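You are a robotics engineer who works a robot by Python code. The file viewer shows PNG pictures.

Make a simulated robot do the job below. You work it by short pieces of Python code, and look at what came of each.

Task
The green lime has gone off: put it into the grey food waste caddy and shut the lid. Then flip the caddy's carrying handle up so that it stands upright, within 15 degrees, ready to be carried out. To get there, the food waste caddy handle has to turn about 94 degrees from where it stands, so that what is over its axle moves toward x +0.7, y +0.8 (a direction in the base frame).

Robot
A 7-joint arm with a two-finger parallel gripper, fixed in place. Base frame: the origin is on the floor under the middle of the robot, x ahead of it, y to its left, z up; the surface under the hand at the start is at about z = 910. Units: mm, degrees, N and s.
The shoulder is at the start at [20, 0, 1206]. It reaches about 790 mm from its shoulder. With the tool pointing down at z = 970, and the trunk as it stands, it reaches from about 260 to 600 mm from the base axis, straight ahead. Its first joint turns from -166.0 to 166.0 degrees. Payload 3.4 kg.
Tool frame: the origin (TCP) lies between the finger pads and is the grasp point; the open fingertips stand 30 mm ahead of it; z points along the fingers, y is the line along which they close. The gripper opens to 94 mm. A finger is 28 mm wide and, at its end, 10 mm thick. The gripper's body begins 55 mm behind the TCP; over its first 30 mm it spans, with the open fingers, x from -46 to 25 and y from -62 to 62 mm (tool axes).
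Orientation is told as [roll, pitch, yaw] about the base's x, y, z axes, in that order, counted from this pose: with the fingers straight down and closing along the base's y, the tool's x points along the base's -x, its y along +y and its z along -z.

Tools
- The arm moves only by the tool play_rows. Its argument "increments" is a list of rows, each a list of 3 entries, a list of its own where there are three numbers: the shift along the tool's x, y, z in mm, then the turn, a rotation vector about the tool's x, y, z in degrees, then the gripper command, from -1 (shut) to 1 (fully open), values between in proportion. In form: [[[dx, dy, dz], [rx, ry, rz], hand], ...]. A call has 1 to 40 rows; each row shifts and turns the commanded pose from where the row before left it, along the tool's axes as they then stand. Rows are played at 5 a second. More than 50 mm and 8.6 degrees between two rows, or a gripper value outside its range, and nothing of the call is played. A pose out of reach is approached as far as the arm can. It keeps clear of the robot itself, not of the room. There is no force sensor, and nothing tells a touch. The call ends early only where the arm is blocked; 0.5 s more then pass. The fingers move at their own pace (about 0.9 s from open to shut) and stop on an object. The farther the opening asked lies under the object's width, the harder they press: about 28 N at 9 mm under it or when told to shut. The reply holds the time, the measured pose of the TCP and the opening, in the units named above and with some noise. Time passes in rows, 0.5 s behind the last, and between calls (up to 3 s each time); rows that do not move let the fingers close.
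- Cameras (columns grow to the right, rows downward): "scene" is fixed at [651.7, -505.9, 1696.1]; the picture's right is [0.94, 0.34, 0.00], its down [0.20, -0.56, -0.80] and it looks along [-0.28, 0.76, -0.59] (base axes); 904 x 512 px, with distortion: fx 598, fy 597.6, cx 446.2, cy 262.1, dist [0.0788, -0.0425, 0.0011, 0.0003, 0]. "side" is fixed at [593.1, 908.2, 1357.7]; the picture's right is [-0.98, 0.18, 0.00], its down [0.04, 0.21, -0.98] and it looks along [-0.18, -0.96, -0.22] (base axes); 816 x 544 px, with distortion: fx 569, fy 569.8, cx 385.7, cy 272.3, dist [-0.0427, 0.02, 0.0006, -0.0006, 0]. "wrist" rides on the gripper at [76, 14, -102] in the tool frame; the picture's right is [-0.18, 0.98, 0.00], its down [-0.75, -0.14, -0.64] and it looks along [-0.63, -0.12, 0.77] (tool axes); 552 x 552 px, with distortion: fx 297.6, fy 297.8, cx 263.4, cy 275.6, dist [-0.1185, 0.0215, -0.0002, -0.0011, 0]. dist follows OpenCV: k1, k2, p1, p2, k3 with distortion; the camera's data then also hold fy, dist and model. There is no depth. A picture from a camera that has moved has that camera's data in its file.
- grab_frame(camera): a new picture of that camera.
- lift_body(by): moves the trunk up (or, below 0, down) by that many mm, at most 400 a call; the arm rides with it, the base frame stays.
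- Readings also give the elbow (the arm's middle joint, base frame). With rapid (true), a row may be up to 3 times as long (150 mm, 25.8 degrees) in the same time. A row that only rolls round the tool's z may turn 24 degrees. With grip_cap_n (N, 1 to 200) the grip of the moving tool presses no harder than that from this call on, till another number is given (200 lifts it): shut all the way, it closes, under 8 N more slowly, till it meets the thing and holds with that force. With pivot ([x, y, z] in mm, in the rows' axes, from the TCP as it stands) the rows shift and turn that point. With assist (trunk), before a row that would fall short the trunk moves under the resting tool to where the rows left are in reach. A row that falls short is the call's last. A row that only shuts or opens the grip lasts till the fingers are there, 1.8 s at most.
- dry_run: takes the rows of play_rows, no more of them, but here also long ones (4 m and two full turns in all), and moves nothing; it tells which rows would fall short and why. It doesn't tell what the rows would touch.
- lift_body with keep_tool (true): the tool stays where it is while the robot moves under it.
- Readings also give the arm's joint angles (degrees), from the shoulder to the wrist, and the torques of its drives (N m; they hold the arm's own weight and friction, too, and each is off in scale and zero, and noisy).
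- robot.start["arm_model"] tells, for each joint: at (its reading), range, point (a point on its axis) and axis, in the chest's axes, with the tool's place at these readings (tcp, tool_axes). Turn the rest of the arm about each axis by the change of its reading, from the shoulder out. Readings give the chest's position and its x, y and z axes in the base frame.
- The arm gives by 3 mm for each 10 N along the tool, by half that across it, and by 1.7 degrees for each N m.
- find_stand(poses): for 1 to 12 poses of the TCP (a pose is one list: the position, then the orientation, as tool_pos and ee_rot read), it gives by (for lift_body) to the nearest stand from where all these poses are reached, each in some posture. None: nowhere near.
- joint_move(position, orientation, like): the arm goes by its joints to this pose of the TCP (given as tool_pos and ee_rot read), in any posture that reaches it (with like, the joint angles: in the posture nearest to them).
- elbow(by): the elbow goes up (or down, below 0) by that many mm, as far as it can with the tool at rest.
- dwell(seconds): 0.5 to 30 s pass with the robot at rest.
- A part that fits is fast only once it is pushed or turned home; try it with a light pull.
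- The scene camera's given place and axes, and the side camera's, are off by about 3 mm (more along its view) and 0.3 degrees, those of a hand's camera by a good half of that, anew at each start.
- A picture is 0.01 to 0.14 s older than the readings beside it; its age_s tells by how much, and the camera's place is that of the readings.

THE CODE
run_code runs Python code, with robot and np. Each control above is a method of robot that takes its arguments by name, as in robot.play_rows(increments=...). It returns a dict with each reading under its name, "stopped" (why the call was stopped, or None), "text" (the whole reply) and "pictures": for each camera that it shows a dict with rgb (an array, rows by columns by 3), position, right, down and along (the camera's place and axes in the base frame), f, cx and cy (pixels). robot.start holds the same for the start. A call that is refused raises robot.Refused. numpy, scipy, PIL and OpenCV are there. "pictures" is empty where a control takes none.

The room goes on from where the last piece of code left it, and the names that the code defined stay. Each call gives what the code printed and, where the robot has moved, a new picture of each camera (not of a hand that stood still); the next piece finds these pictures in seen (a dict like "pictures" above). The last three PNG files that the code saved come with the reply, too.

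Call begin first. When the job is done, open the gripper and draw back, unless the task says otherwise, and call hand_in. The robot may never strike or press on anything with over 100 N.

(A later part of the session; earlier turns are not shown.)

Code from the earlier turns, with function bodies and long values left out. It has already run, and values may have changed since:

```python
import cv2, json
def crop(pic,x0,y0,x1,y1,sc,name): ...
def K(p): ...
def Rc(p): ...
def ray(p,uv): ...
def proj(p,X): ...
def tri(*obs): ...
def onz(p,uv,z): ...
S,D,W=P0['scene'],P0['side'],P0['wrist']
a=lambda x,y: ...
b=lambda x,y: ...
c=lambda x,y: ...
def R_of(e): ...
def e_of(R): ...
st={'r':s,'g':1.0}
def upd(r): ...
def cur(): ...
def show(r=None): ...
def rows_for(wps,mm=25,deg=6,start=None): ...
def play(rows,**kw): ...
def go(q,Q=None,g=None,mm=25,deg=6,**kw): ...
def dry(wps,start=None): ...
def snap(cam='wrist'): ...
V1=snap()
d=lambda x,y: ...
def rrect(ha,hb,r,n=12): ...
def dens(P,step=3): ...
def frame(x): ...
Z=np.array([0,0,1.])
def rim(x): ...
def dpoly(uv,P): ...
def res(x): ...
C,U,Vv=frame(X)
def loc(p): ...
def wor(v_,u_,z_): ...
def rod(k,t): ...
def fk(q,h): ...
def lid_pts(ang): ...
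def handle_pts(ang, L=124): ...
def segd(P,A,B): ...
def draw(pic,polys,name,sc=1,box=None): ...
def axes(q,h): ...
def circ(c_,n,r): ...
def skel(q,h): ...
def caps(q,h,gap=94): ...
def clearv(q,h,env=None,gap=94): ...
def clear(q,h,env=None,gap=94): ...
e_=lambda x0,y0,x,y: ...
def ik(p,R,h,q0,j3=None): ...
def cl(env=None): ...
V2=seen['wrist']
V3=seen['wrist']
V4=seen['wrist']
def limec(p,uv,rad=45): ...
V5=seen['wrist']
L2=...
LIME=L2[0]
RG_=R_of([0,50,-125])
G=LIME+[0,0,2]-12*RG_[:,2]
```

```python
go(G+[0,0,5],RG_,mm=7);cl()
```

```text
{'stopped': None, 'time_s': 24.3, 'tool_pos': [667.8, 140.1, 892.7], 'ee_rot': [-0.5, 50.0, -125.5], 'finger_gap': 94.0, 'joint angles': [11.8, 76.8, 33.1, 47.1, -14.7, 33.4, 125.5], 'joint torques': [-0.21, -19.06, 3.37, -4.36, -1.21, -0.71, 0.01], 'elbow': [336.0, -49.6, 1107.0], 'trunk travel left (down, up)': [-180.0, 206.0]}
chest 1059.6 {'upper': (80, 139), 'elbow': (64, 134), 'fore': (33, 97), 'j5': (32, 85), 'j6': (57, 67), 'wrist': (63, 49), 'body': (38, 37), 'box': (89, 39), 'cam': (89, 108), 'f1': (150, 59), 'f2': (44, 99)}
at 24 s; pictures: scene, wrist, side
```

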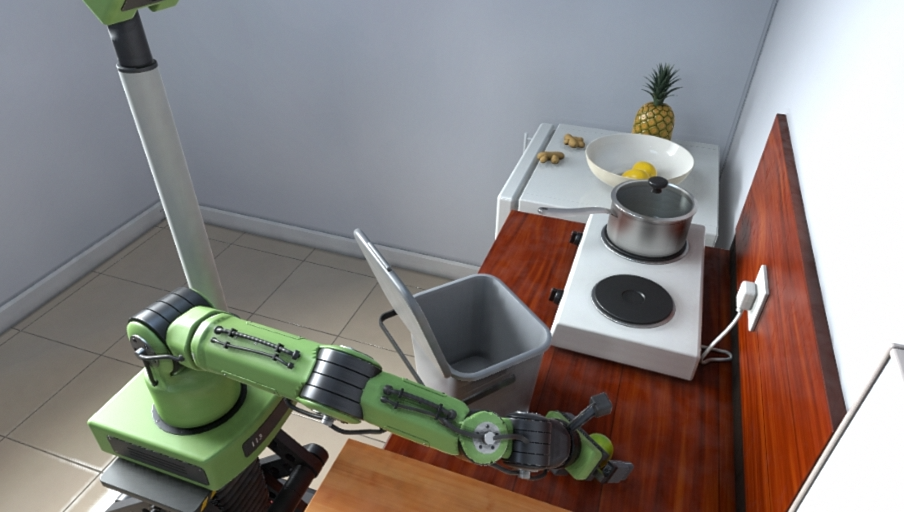

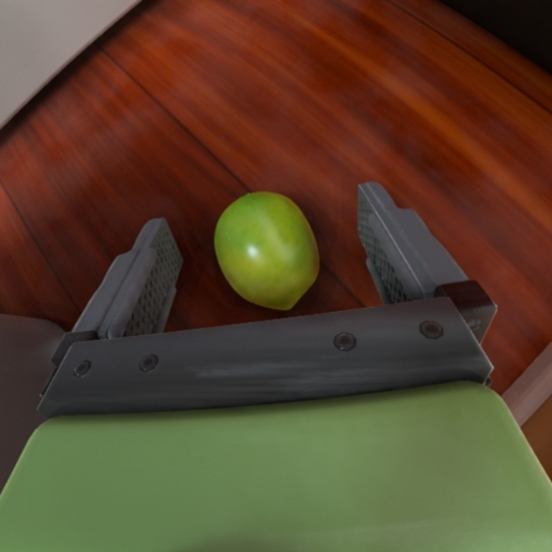

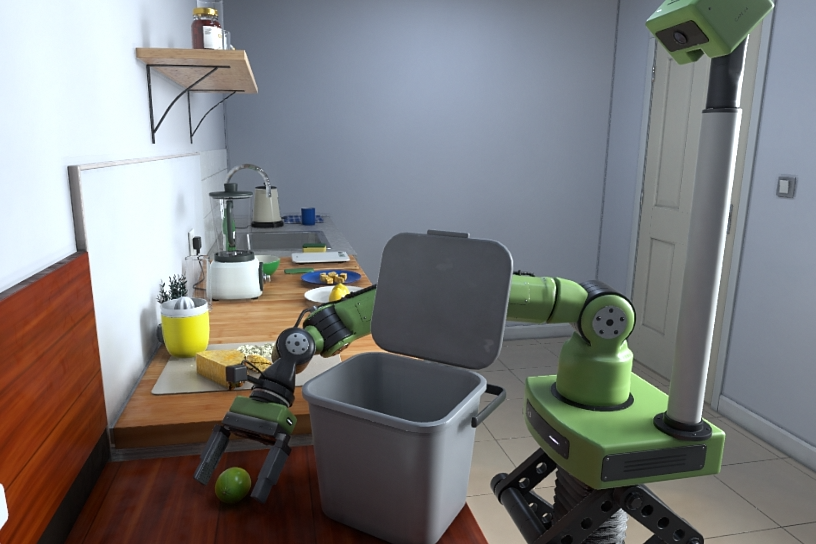

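```python
p,R=cur();go(p+[0.5,-1,-6.5],R,mm=4)
st['g']=-1
play([[[0,0,0],[0,0,0],-1]]*2,grip_cap_n=22);show()
crop(snap('side'),170,380,330,530,6,'a.png')
```

```text
{'stopped': None, 'time_s': 25.0, 'tool_pos': [669.1, 138.1, 886.1], 'ee_rot': [-0.6, 49.9, -125.7], 'finger_gap': 94.0, 'joint angles': [11.7, 77.9, 33.2, 46.0, -14.7, 33.6, 125.1], 'joint torques': [-0.55, -18.7, 3.08, -4.77, -1.3, -0.76, -0.1], 'elbow': [340.2, -46.5, 1098.2], 'trunk travel left (down, up)': [-180.0, 206.0]}
{'stopped': None, 'time_s': 27.2, 'tool_pos': [668.8, 138.4, 886.1], 'ee_rot': [-0.2, 50.1, -125.0], 'finger_gap': 44.7, 'joint angles': [11.7, 77.9, 33.2, 46.1, -14.8, 33.5, 124.7], 'joint torques': [-0.39, -17.78, 2.73, -3.87, -0.88, -0.27, 0.05], 'elbow': [339.4, -46.5, 1100.0], 'trunk travel left (down, up)': [-180.0, 206.0]}
at 27 s; pictures: scene, wrist, side, a.png
```

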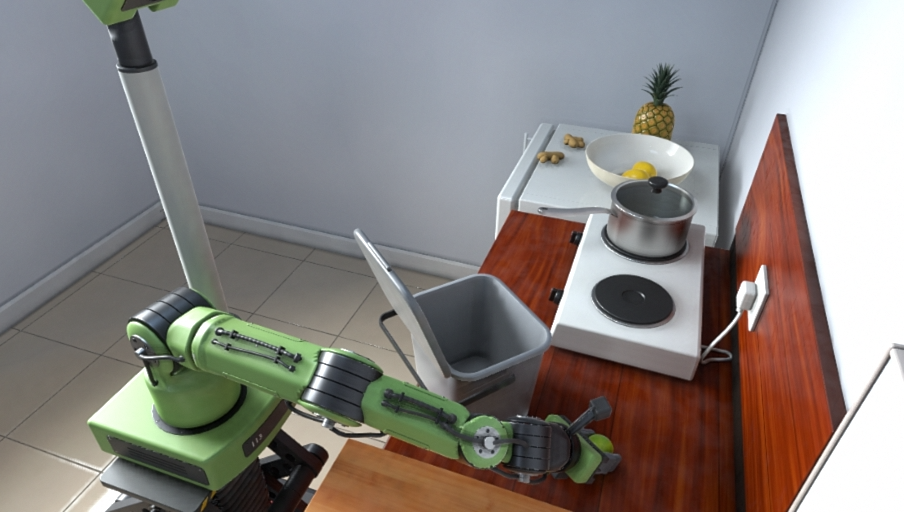

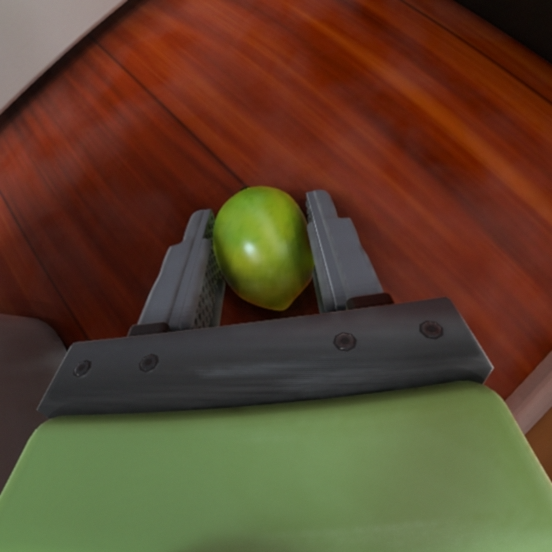

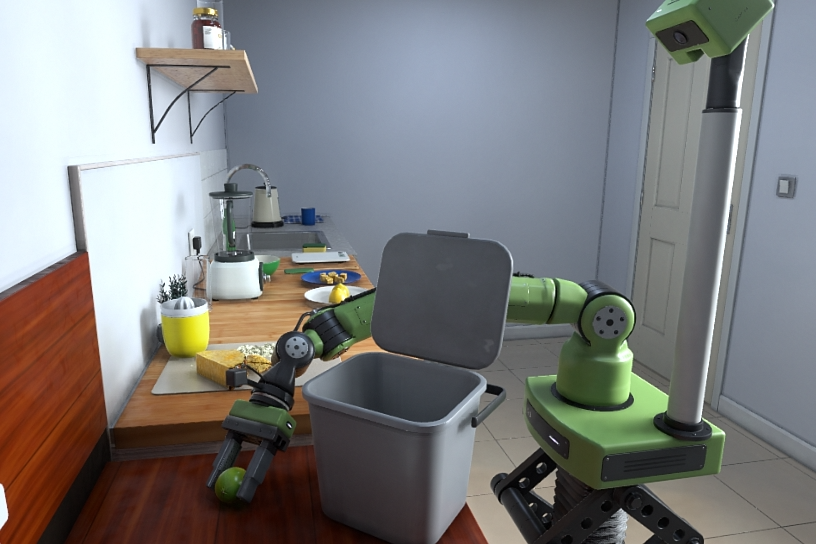

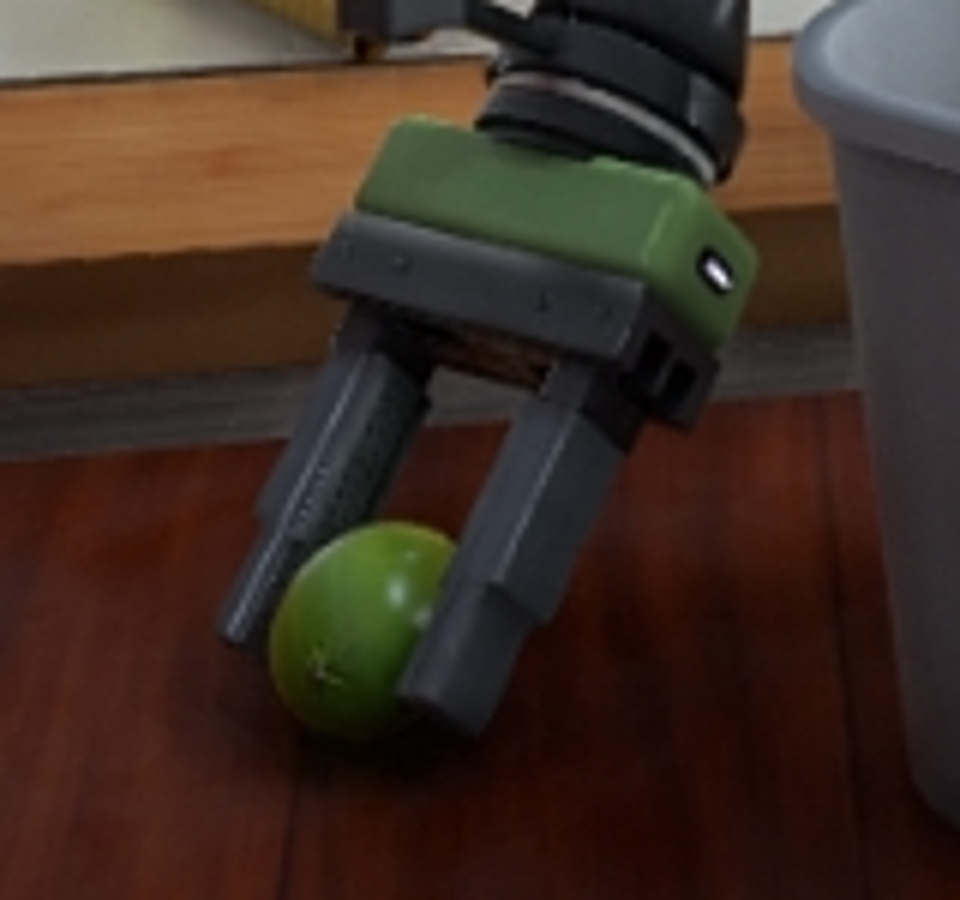

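```python
p,R=cur()
go(p+[-6,-12,25],R,mm=7);cl()
go([645,50,1005],R_of([0,50,-127]),mm=14);cl()
for uv in [(625,224),(610,215),(700,178),(765,125),(768,95),(738,35),(570,165)]: print('bottom',loc(onz(V1,d(*uv),856)))
for uv in [(524,205),(535,245),(580,305),(630,349),(655,352),(750,303),(850,245),(878,195),(868,140),(838,45)]: print('inner rim',loc(onz(V1,d(*uv),1039)))
```

```text
{'stopped': None, 'time_s': 28.6, 'tool_pos': [662.4, 125.2, 910.1], 'ee_rot': [-0.4, 50.0, -125.1], 'finger_gap': 44.6, 'joint angles': [14.4, 73.6, 33.6, 51.2, -15.1, 33.5, 125.2], 'joint torques': [-0.6, -18.23, 4.0, -5.16, -1.24, -0.6, 0.03], 'elbow': [328.2, -59.8, 1127.2], 'trunk travel left (down, up)': [-180.0, 206.0]}
chest 1059.6 {'upper': (87, 153), 'elbow': (71, 152), 'fore': (42, 114), 'j5': (46, 103), 'j6': (68, 84), 'wrist': (66, 56), 'body': (41, 38), 'box': (93, 35), 'cam': (91, 115), 'f1': (127, 66), 'f2': (71, 96)}
{'stopped': None, 'time_s': 30.8, 'tool_pos': [646.0, 49.7, 1006.3], 'ee_rot': [0.0, 50.2, -127.0], 'finger_gap': 44.6, 'joint angles': [23.9, 61.5, 32.8, 56.6, -21.6, 40.4, 131.8], 'joint torques': [0.18, -18.12, 3.42, -5.18, -1.21, -0.84, -0.03], 'elbow': [298.1, -102.6, 1187.1], 'trunk travel left (down, up)': [-180.0, 206.0]}
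chest 1059.5 {'upper': (118, 206), 'elbow': (103, 218), 'fore': (81, 199), 'j5': (88, 185), 'j6': (94, 179), 'wrist': (108, 141), 'body': (70, 116), 'box': (109, 95), 'cam': (146, 195), 'f1': (141, 82), 'f2': (87, 99)}
bottom [ 70.6  68.  856. ]
bottom [ 77.   51.3 856. ]
bottom [ -8.   74.9 856. ]
bottom [-76.4  69.3 856. ]
bottom [-88.5  48.3 856. ]
bottom [-86.9  -7.8 856. ]
bottom [ 79.1 -10.  856. ]
inner rim [  90.   -74.7 1039. ]
inner rim [ 101.5  -49.4 1039. ]
inner rim [ 105.     7.2 1039. ]
inner rim [  97.5   63.9 1039. ]
inner rim [  83.7   79.2 1039. ]
inner rim [   5.8   86.9 1039. ]
inner rim [ -71.3   88.7 1039. ]
inner rim [ -98.3   64.9 1039. ]
inner rim [-102.8   25.6 1039. ]
inner rim [-104.1  -36.  1039. ]
at 31 s; pictures: scene, wrist, side
```

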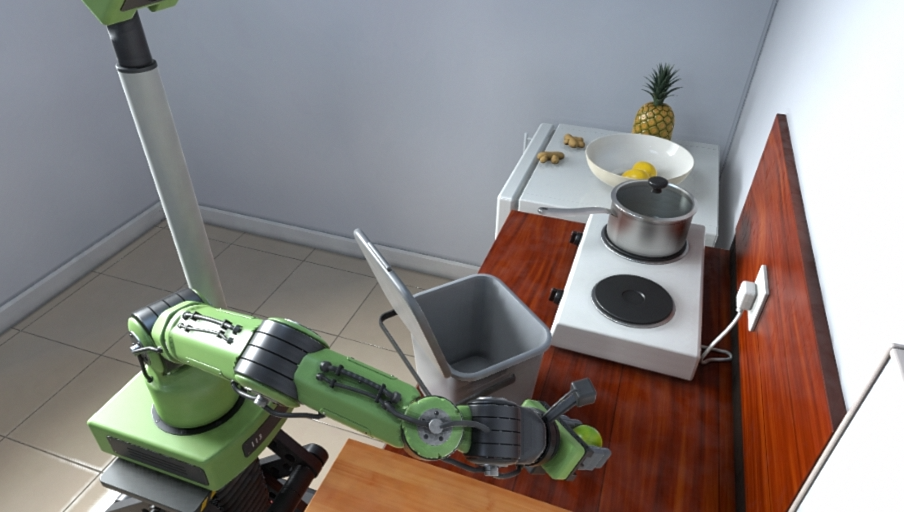

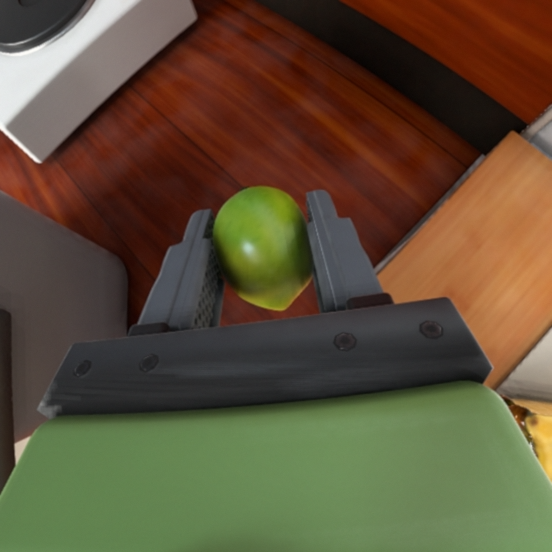

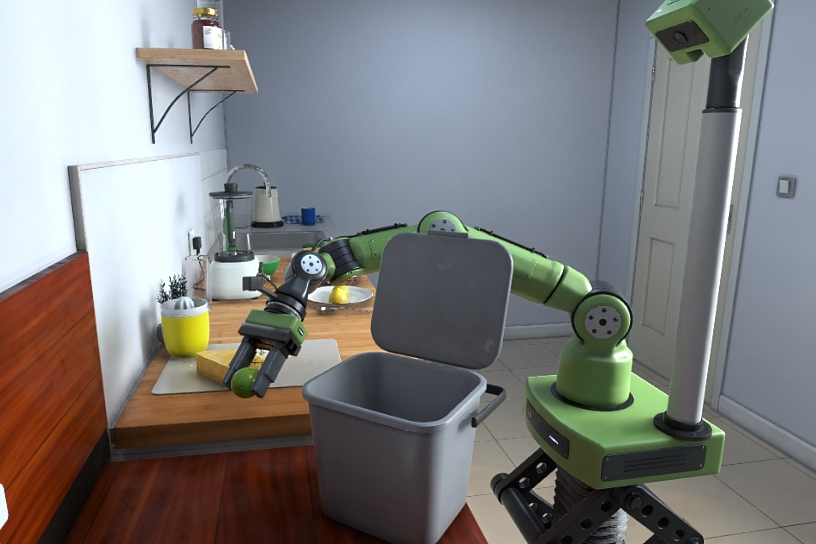

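```python
go([600,-50,1080],R_of([0,48,-135]),mm=18);cl()
upd(robot.lift_body(by=200));show();cl()
inner=np.vstack([dens(C+rrect(103-k*19/18,87-k*15/18,36)@np.array([Vv,U])+(1039-k*10.1)*Z,6) for k in range(19)])
ENV2=np.vstack([lid_pts(109),inner])
RI=R_of([0,0,-41.3])
q=np.array([-20,30,0,70,0,70,60.])
for z in (1290,1200,1100,1000,950,900):
  for j3 in (0,30):
    q,e=ik(wor(24,0,z),RI,1260,q,j3);print(z,q.round(),round(e,1),{k:v[0] for k,v in clear(q,1260,ENV2,50).items()})
```

```text
{'stopped': None, 'time_s': 32.9, 'tool_pos': [600.4, -50.9, 1079.7], 'ee_rot': [0.0, 48.1, -134.8], 'finger_gap': 44.6, 'joint angles': [38.2, 49.1, 35.4, 65.4, -23.1, 45.0, 136.1], 'joint torques': [-0.36, -15.82, 3.45, -5.89, -0.92, -0.88, -0.03], 'elbow': [240.5, -145.1, 1248.3], 'trunk travel left (down, up)': [-180.0, 206.0]}
chest 1059.5 {'upper': (189, 250), 'elbow': (175, 288), 'fore': (152, 274), 'j5': (145, 259), 'j6': (130, 260), 'wrist': (129, 218), 'body': (91, 192), 'box': (142, 171), 'cam': (153, 272), 'f1': (179, 99), 'f2': (123, 99)}
{'stopped': None, 'time_s': 35.8, 'tool_pos': [599.5, -50.4, 1278.5], 'ee_rot': [-0.1, 48.1, -134.9], 'finger_gap': 44.6, 'joint angles': [37.5, 48.9, 32.8, 65.3, -25.9, 44.4, 137.9], 'joint torques': [0.31, -16.14, 3.33, -5.74, -0.96, -0.73, 0.01], 'elbow': [239.6, -142.5, 1451.0], 'trunk travel left (down, up)': [-380.0, 6.0]}
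chest 1259.2 {'upper': (228, 399), 'elbow': (272, 486), 'fore': (246, 472), 'j5': (231, 457), 'j6': (240, 459), 'wrist': (199, 416), 'body': (153, 390), 'box': (172, 369), 'cam': (249, 469), 'f1': (206, 99), 'f2': (162, 99)}
1290 [-22.  37.   0.  61.  -0.  82.  64.] 0.0 {'upper': 190, 'elbow': 235, 'fore': 236, 'j5': 238, 'j6': 272, 'wrist': 210, 'body': 154, 'box': 183, 'cam': 224, 'f1': 178, 'f2': 123}
1290 [-21.  40.  17.  57.  54.  77.  22.] 6.9 {'upper': 182, 'elbow': 221, 'fore': 228, 'j5': 247, 'j6': 255, 'wrist': 199, 'body': 143, 'box': 172, 'cam': 214, 'f1': 171, 'f2': 115}
1200 [-22.  40.   0.  76.   0.  64.  64.] 0.0 {'upper': 180, 'elbow': 219, 'fore': 191, 'j5': 176, 'j6': 196, 'wrist': 149, 'body': 96, 'box': 138, 'cam': 170, 'f1': 141, 'f2': 93}
1200 [-13.  45.  30.  70.  48.  62.  33.] 0.0 {'upper': 169, 'elbow': 197, 'fore': 191, 'j5': 191, 'j6': 191, 'wrist': 149, 'body': 96, 'box': 138, 'cam': 170, 'f1': 141, 'f2': 93}
1100 [-22.  49.   0.  83.   0.  49.  64.] 0.0 {'upper': 150, 'elbow': 178, 'fore': 126, 'j5': 110, 'j6': 131, 'wrist': 111, 'body': 63, 'box': 105, 'cam': 136, 'f1': 58, 'f2': 58}
1100 [-10.  52.  30.  80.  35.  46.  45.] 0.0 {'upper': 146, 'elbow': 161, 'fore': 129, 'j5': 122, 'j6': 125, 'wrist': 111, 'body': 63, 'box': 105, 'cam': 136, 'f1': 58, 'f2': 58}
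1000 [-22.  61.   0.  82.   0.  37.  64.] 0.0 {'upper': 101, 'elbow': 116, 'fore': 70, 'j5': 67, 'j6': 95, 'wrist': 79, 'body': 28, 'box': 32, 'cam': 61, 'f1': 38, 'f2': 38}
1000 [-10.  64.  30.  80.  33.  34.  45.] 0.0 {'upper': 96, 'elbow': 95, 'fore': 66, 'j5': 80, 'j6': 90, 'wrist': 79, 'body': 28, 'box': 32, 'cam': 61, 'f1': 38, 'f2': 38}
950 [-22.  68.   0.  79.   0.  33.  64.] 0.0 {'upper': 69, 'elbow': 79, 'fore': 46, 'j5': 55, 'j6': 79, 'wrist': 49, 'body': 12, 'box': 21, 'cam': 26, 'f1': 34, 'f2': 34}
950 [-10.  72.  30.  77.  33.  30.  44.] 0.0 {'upper': 60, 'elbow': 55, 'fore': 36, 'j5': 69, 'j6': 73, 'wrist': 49, 'body': 12, 'box': 21, 'cam': 26, 'f1': 34, 'f2': 34}
900 [-22.  75.   0.  74.   0.  30.  64.] 0.0 {'upper': 31, 'elbow': 37, 'fore': 22, 'j5': 42, 'j6': 51, 'wrist': 39, 'body': 8, 'box': 16, 'cam': 18, 'f1': 30, 'f2': 30}
900 [-11.  79.  30.  71.  33.  27.  42.] 0.0 {'upper': 18, 'elbow': 11, 'fore': 6, 'j5': 57, 'j6': 54, 'wrist': 39, 'body': 8, 'box': 16, 'cam': 18, 'f1': 30, 'f2': 30}
at 36 s; pictures: scene, wrist, side
```

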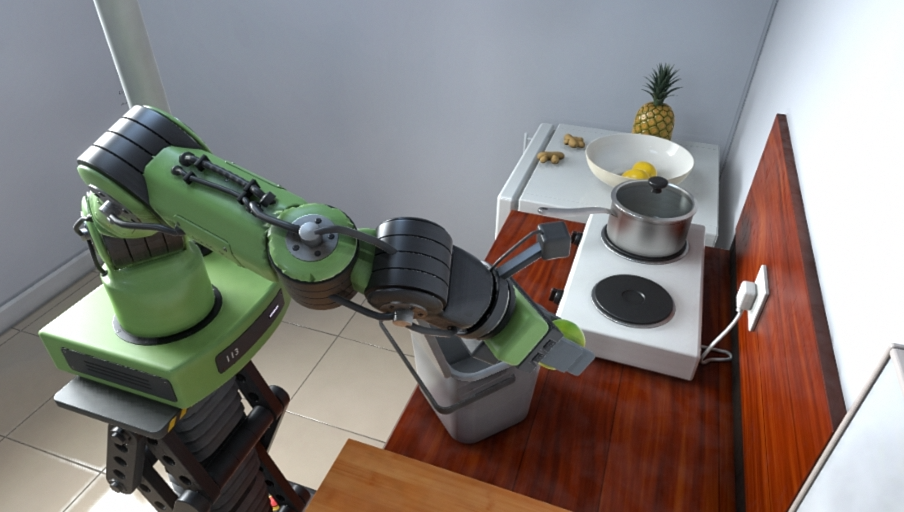

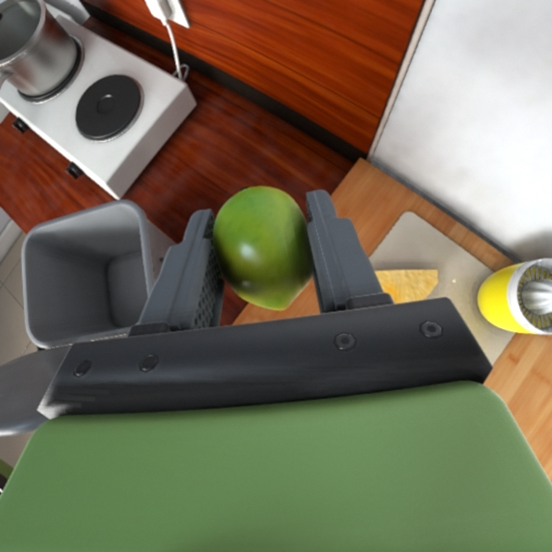

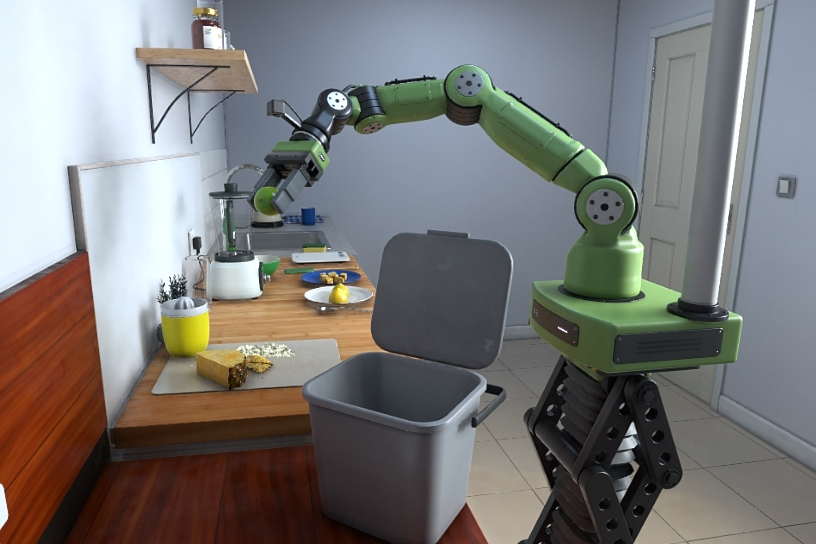

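```python
wps=[([530,30,1290],R_of([0,10,-90]),-1),(wor(24,0,1280),RI,-1)]
r=robot.dry_run(increments=rows_for(wps,50,8.5));print(r['text'])
if 'every row' in r['text']:
    play(rows_for(wps,20,6));show();cl(ENV2)
```

```text
every row is in reach
{'stopped': None, 'time_s': 40.4, 'tool_pos': [465.1, 184.9, 1281.4], 'ee_rot': [-0.4, 0.0, -41.4], 'finger_gap': 44.6, 'joint angles': [-19.6, 41.7, -8.0, 53.4, -48.0, 83.2, 102.8], 'joint torques': [-0.26, -15.59, -0.15, -5.28, -0.07, -0.18, 0.0], 'elbow': [248.4, 76.2, 1477.0], 'trunk travel left (down, up)': [-380.0, 6.0]}
chest 1260.2 {'upper': (176, 400), 'elbow': (210, 526), 'fore': (220, 534), 'j5': (229, 539), 'j6': (269, 565), 'wrist': (206, 492), 'body': (150, 444), 'box': (179, 445), 'cam': (220, 520), 'f1': (173, 99), 'f2': (123, 99)}
at 40 s; pictures: scene, wrist, side
```

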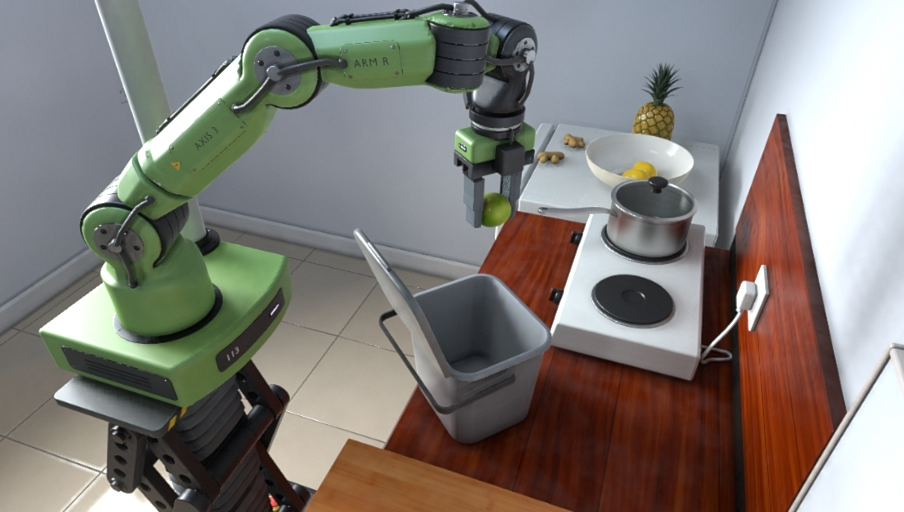

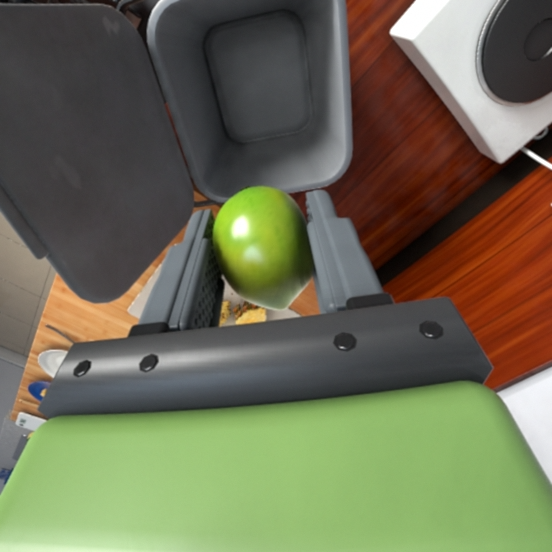

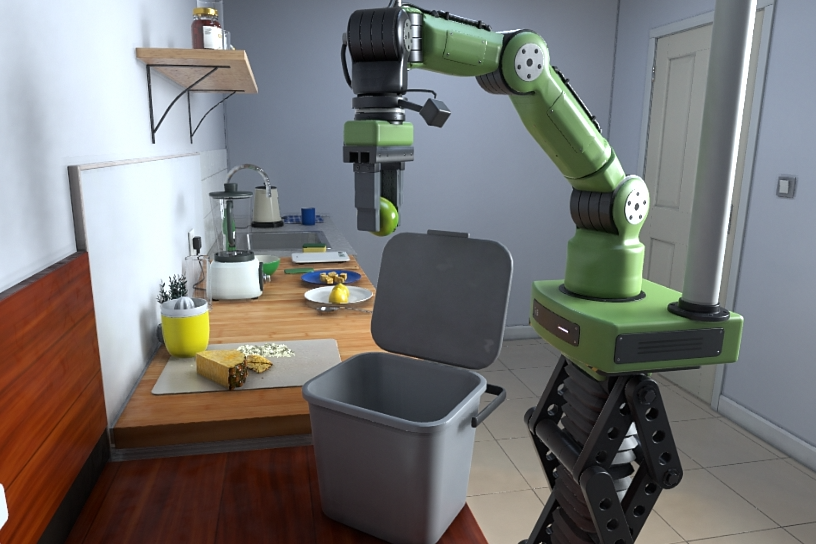

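```python
V6=seen['wrist']
go(wor(24,0,1100),RI,mm=20);cl(ENV2)
V7=snap()
top=dens(C+rrect(103,87,36)@np.array([Vv,U])+1039*Z,6);bot=dens(C+rrect(84,72,30)@np.array([Vv,U])+856*Z,6)
draw(V6,[top,bot,lid_pts(109)],'a.png',2);draw(V7,[top,bot],'b.png',2)
```

```text
{'stopped': None, 'time_s': 43.4, 'tool_pos': [463.5, 180.4, 1099.7], 'ee_rot': [-0.1, -0.2, -41.3], 'finger_gap': 44.6, 'joint angles': [-38.4, 55.0, -42.8, 78.8, -49.0, 42.7, 89.9], 'joint torques': [0.34, -15.65, -3.12, -4.36, -0.05, -0.09, 0.05], 'elbow': [251.9, 155.2, 1425.6], 'trunk travel left (down, up)': [-380.0, 6.0]}
chest 1260.3 {'upper': (133, 400), 'elbow': (147, 483), 'fore': (130, 429), 'j5': (113, 415), 'j6': (137, 391), 'wrist': (108, 324), 'body': (60, 274), 'box': (103, 279), 'cam': (133, 340), 'f1': (65, 99), 'f2': (59, 99)}
at 43 s; pictures: scene, wrist, side, a.png, b.png
```

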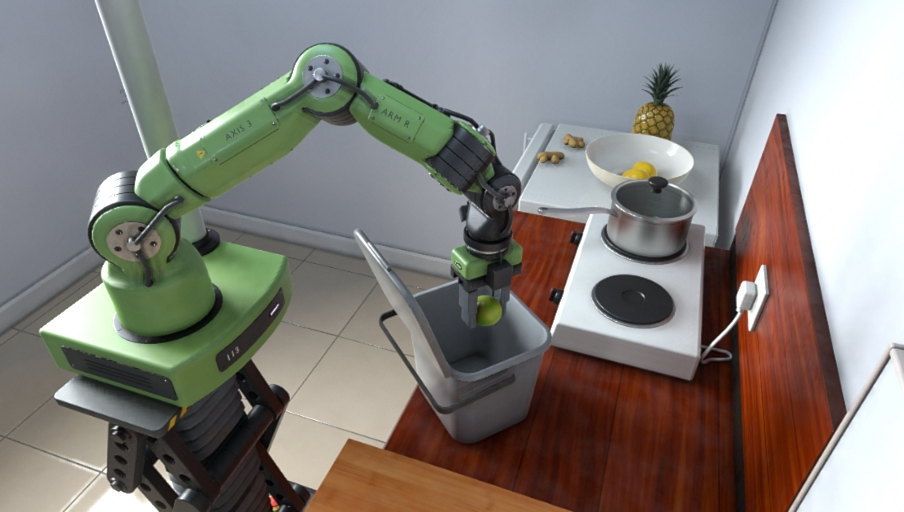

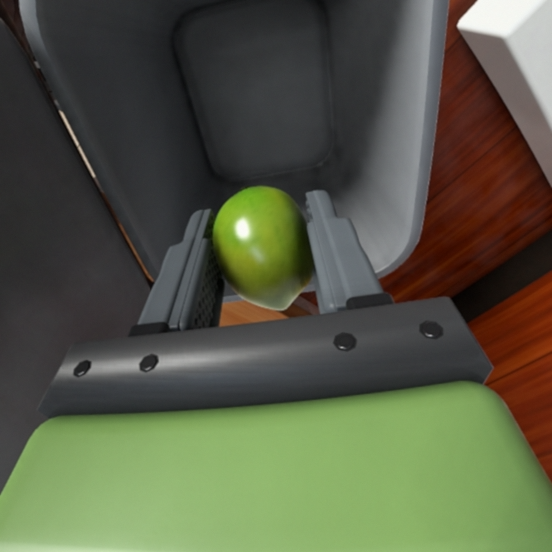

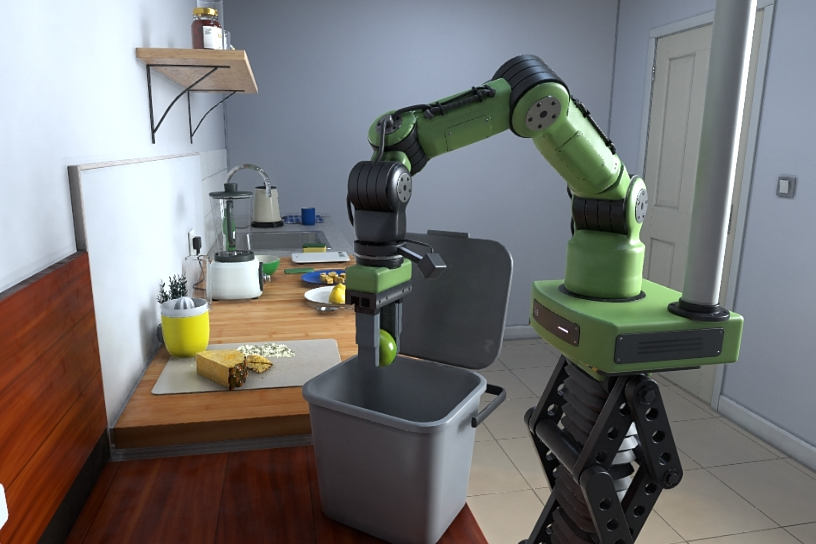

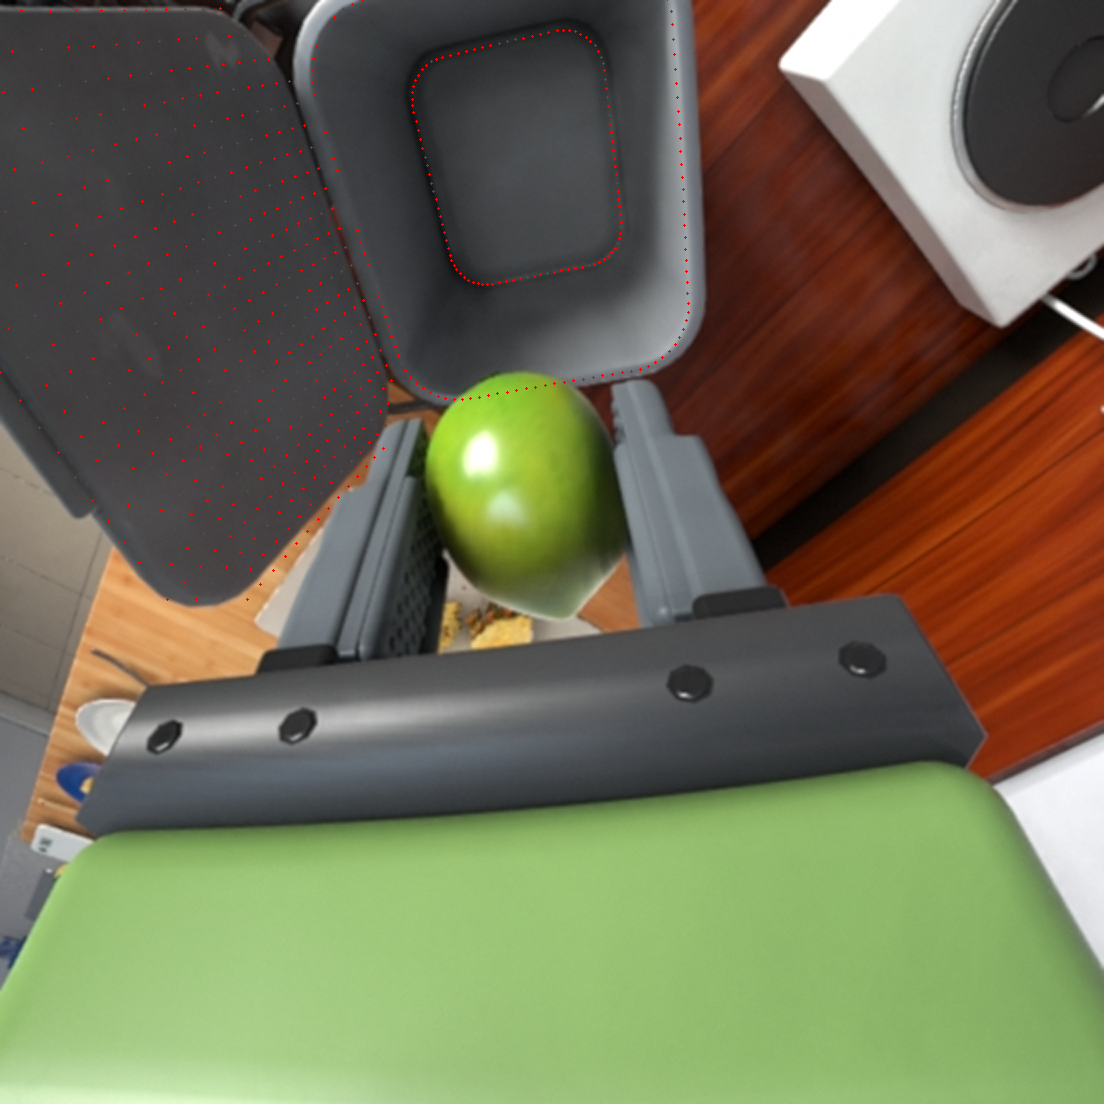

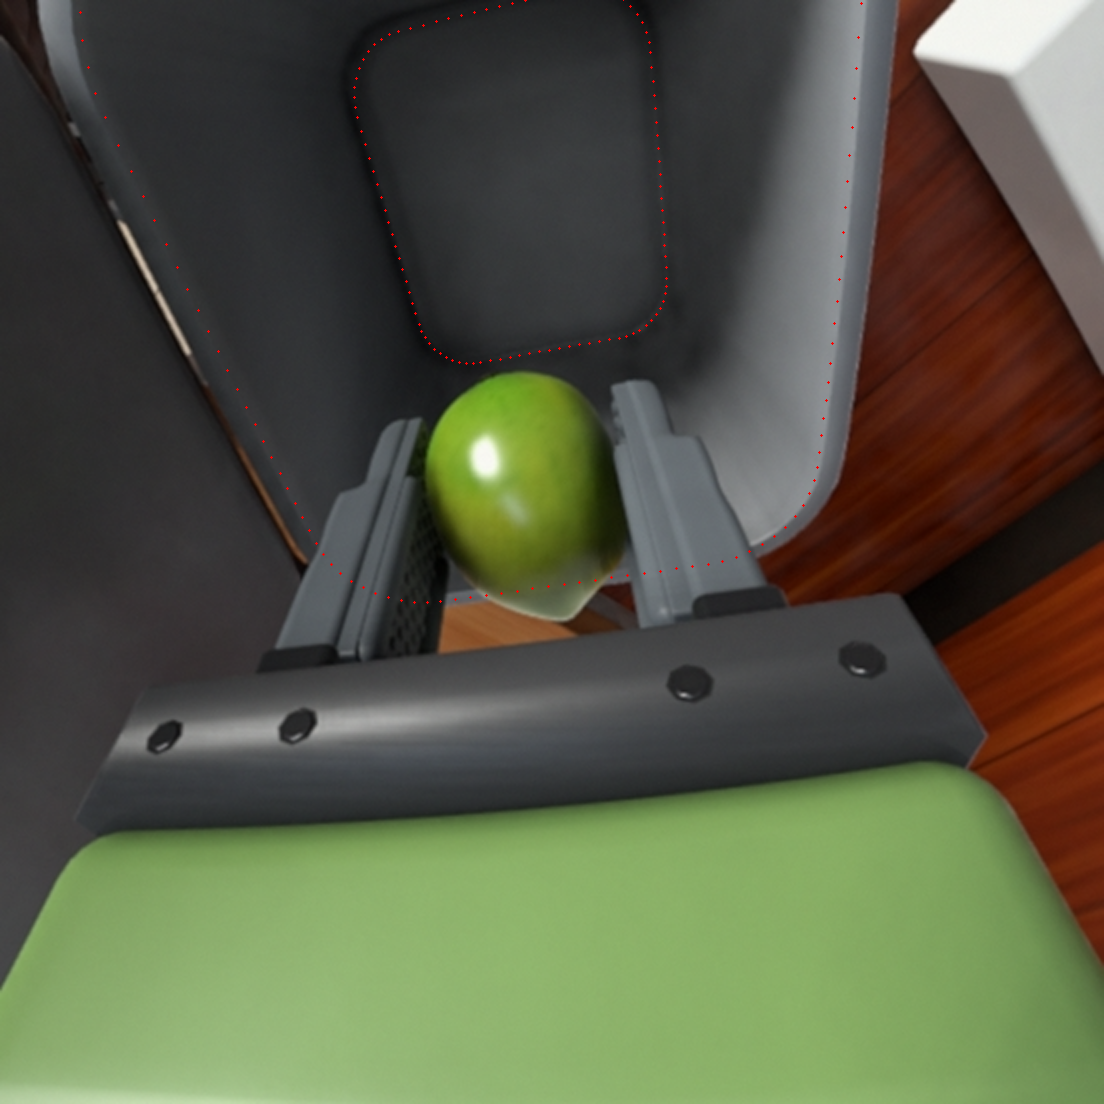

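```python
go(wor(22,1,1000),RI,mm=14);cl(ENV2)
for z in (950,920,900):
  q=st['r']['joint angles']
  for j3 in (-60,-45,-30,-15):
    q,e=ik(wor(22,1,z),RI,1260,q,j3);print(z,q.round(),round(e,1),{k:v[0] for k,v in clear(q,1260,ENV2,50).items()})
```

```text
{'stopped': None, 'time_s': 45.5, 'tool_pos': [463.0, 185.0, 998.8], 'ee_rot': [-0.1, -0.2, -41.3], 'finger_gap': 44.6, 'joint angles': [-39.0, 67.1, -41.8, 79.4, -45.3, 30.5, 88.5], 'joint torques': [-0.62, -16.93, -4.03, -3.17, 0.07, -0.21, -0.03], 'elbow': [275.4, 176.8, 1362.2], 'trunk travel left (down, up)': [-380.0, 6.0]}
chest 1260.3 {'upper': (83, 387), 'elbow': (91, 429), 'fore': (74, 347), 'j5': (67, 336), 'j6': (102, 301), 'wrist': (77, 239), 'body': (28, 193), 'box': (36, 196), 'cam': (61, 240), 'f1': (44, 99), 'f2': (39, 99)}
950 [-42.  82. -60.  68. -64.  18. 103.] 0.0 {'upper': 29, 'elbow': 34, 'fore': 40, 'j5': 69, 'j6': 85, 'wrist': 51, 'body': 11, 'box': 23, 'cam': 24, 'f1': 33, 'f2': 35}
950 [-39.  76. -45.  73. -49.  25.  93.] 0.0 {'upper': 43, 'elbow': 49, 'fore': 48, 'j5': 60, 'j6': 88, 'wrist': 51, 'body': 11, 'box': 23, 'cam': 24, 'f1': 33, 'f2': 35}
950 [-34.  72. -30.  77. -33.  30.  83.] 0.0 {'upper': 55, 'elbow': 63, 'fore': 50, 'j5': 55, 'j6': 87, 'wrist': 51, 'body': 11, 'box': 23, 'cam': 24, 'f1': 33, 'f2': 35}
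950 [-29.  69. -15.  79. -17.  32.  74.] 0.0 {'upper': 63, 'elbow': 73, 'fore': 49, 'j5': 54, 'j6': 83, 'wrist': 51, 'body': 11, 'box': 23, 'cam': 24, 'f1': 33, 'f2': 35}
920 [-41.  86. -60.  65. -64.  15. 105.] 0.0 {'upper': 11, 'elbow': 14, 'fore': 25, 'j5': 63, 'j6': 67, 'wrist': 43, 'body': 9, 'box': 20, 'cam': 18, 'f1': 31, 'f2': 33}
920 [-38.  81. -45.  70. -49.  23.  95.] 0.0 {'upper': 22, 'elbow': 30, 'fore': 32, 'j5': 53, 'j6': 66, 'wrist': 43, 'body': 9, 'box': 20, 'cam': 18, 'f1': 31, 'f2': 33}
920 [-34.  76. -30.  74. -33.  28.  85.] 0.0 {'upper': 33, 'elbow': 41, 'fore': 36, 'j5': 47, 'j6': 66, 'wrist': 43, 'body': 9, 'box': 20, 'cam': 18, 'f1': 31, 'f2': 33}
920 [-29.  73. -15.  76. -17.  30.  74.] 0.0 {'upper': 41, 'elbow': 50, 'fore': 35, 'j5': 46, 'j6': 67, 'wrist': 43, 'body': 9, 'box': 20, 'cam': 18, 'f1': 31, 'f2': 33}
900 [-41.  89. -60.  62. -63.  14. 107.] 0.0 {'upper': -3, 'elbow': 1, 'fore': 14, 'j5': 59, 'j6': 51, 'wrist': 41, 'body': 7, 'box': 18, 'cam': 16, 'f1': 29, 'f2': 31}
900 [-38.  84. -45.  67. -49.  22.  96.] 0.0 {'upper': 7, 'elbow': 17, 'fore': 21, 'j5': 48, 'j6': 51, 'wrist': 41, 'body': 7, 'box': 18, 'cam': 16, 'f1': 29, 'f2': 31}
900 [-34.  79. -30.  71. -33.  27.  85.] 0.0 {'upper': 17, 'elbow': 26, 'fore': 26, 'j5': 42, 'j6': 51, 'wrist': 41, 'body': 7, 'box': 18, 'cam': 16, 'f1': 29, 'f2': 31}
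900 [-28.  76. -15.  74. -17.  30.  75.] 0.0 {'upper': 26, 'elbow': 34, 'fore': 26, 'j5': 40, 'j6': 51, 'wrist': 41, 'body': 7, 'box': 18, 'cam': 16, 'f1': 29, 'f2': 31}
at 45 s; pictures: scene, wrist, side
```

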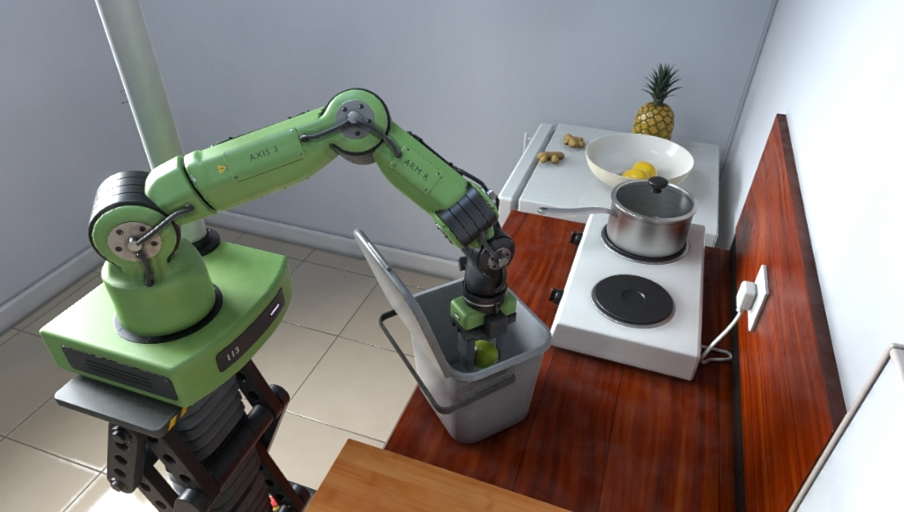

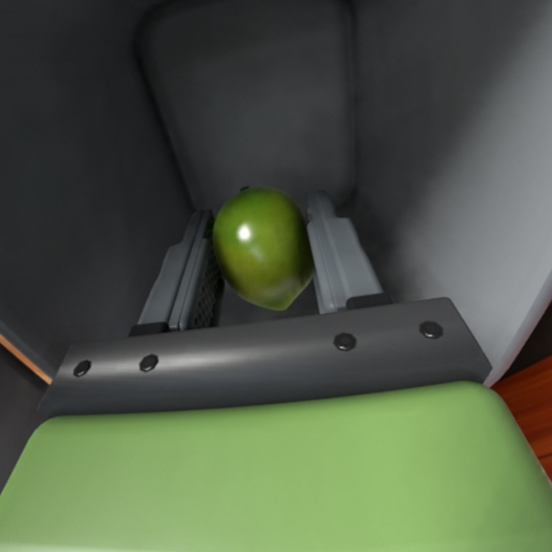

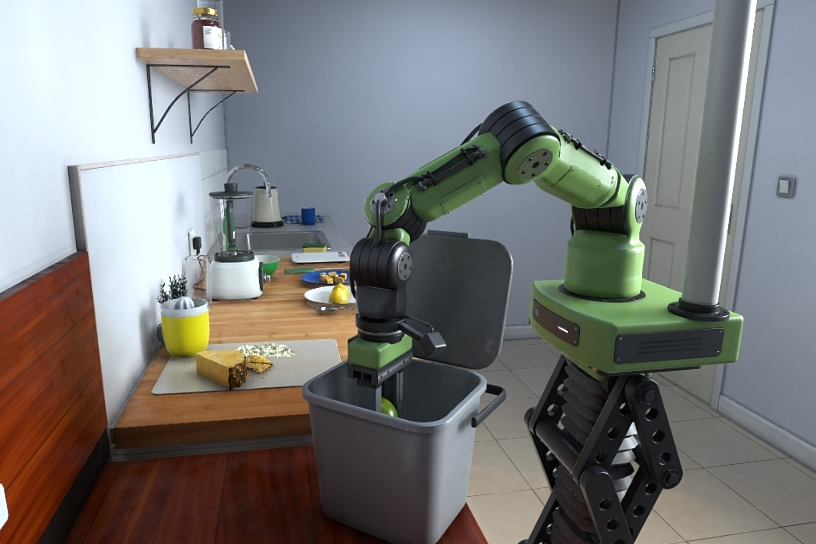

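```python
upd(robot.elbow(by=30));show();cl(ENV2)
go(wor(23,1,950),RI,mm=10);cl(ENV2);print(loc(cur()[0]))
```

```text
{'stopped': None, 'time_s': 46.6, 'tool_pos': [462.9, 185.1, 999.0], 'ee_rot': [-0.1, -0.2, -41.3], 'finger_gap': 44.6, 'joint angles': [-31.1, 61.5, -19.9, 82.7, -21.3, 35.1, 75.4], 'joint torques': [-0.6, -15.86, -2.38, -3.91, -0.08, -0.18, 0.03], 'elbow': [282.7, 141.3, 1384.1], 'trunk travel left (down, up)': [-380.0, 6.0]}
chest 1261.1 {'upper': (98, 391), 'elbow': (111, 448), 'fore': (73, 347), 'j5': (64, 335), 'j6': (98, 300), 'wrist': (78, 240), 'body': (29, 194), 'box': (36, 197), 'cam': (62, 241), 'f1': (43, 99), 'f2': (40, 99)}
{'stopped': None, 'time_s': 47.9, 'tool_pos': [465.2, 184.6, 948.4], 'ee_rot': [0.5, 0.1, -41.4], 'finger_gap': 44.6, 'joint angles': [-29.8, 68.6, -18.3, 79.4, -20.3, 30.8, 75.2], 'joint torques': [0.1, -17.01, -1.84, -3.34, 0.04, -0.21, -0.02], 'elbow': [298.4, 144.5, 1348.7], 'trunk travel left (down, up)': [-380.0, 6.0]}
chest 1260.9 {'upper': (65, 375), 'elbow': (74, 411), 'fore': (49, 303), 'j5': (51, 292), 'j6': (81, 255), 'wrist': (50, 189), 'body': (11, 148), 'box': (22, 146), 'cam': (27, 191), 'f1': (37, 99), 'f2': (37, 99)}
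[ 23.7   3.  948.4]
at 48 s; pictures: scene, wrist, side
```

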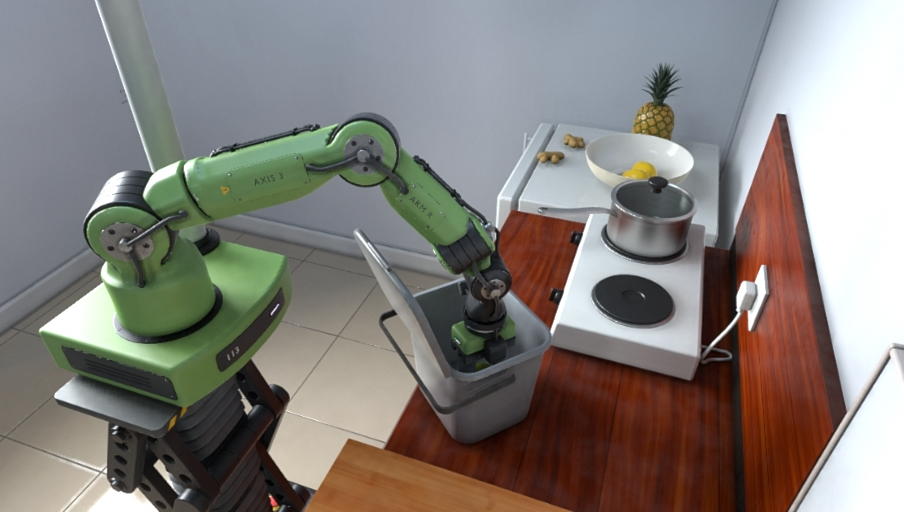

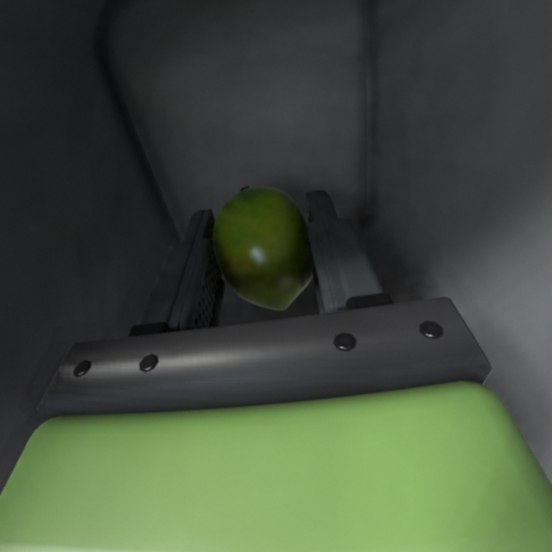

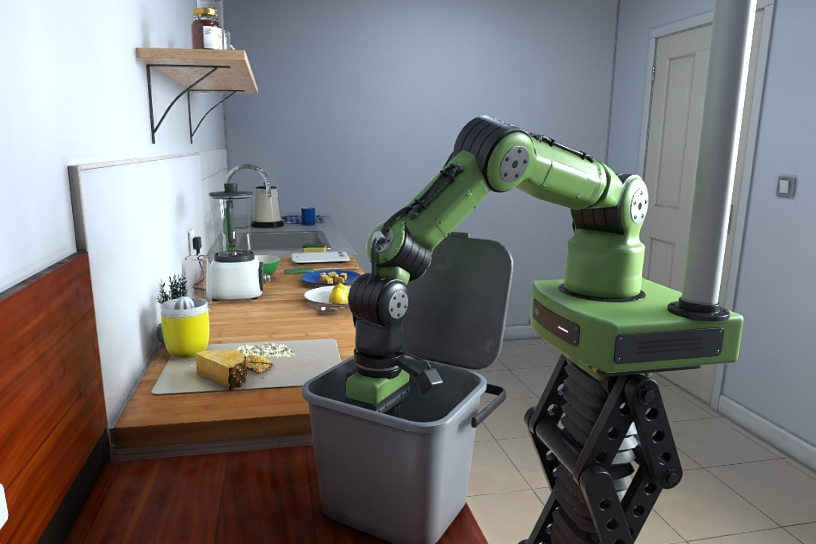

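```python
go(wor(23,0,904),RI,mm=7);cl(ENV2);print(loc(cur()[0]))
```

```text
{'stopped': None, 'time_s': 49.7, 'tool_pos': [461.8, 180.4, 906.8], 'ee_rot': [0.2, 0.2, -41.4], 'finger_gap': 44.6, 'joint angles': [-29.1, 74.4, -17.1, 76.5, -19.0, 28.2, 75.1], 'joint torques': [-0.31, -17.54, -2.2, -3.36, 0.08, -0.2, -0.02], 'elbow': [303.7, 146.5, 1315.2], 'trunk travel left (down, up)': [-380.0, 6.0]}
chest 1260.9 {'upper': (37, 359), 'elbow': (45, 381), 'fore': (31, 269), 'j5': (39, 258), 'j6': (59, 220), 'wrist': (41, 148), 'body': (4, 107), 'box': (18, 105), 'cam': (18, 149), 'f1': (38, 99), 'f2': (30, 99)}
[ 23.9  -2.4 906.8]
at 50 s; pictures: scene, wrist, side
```

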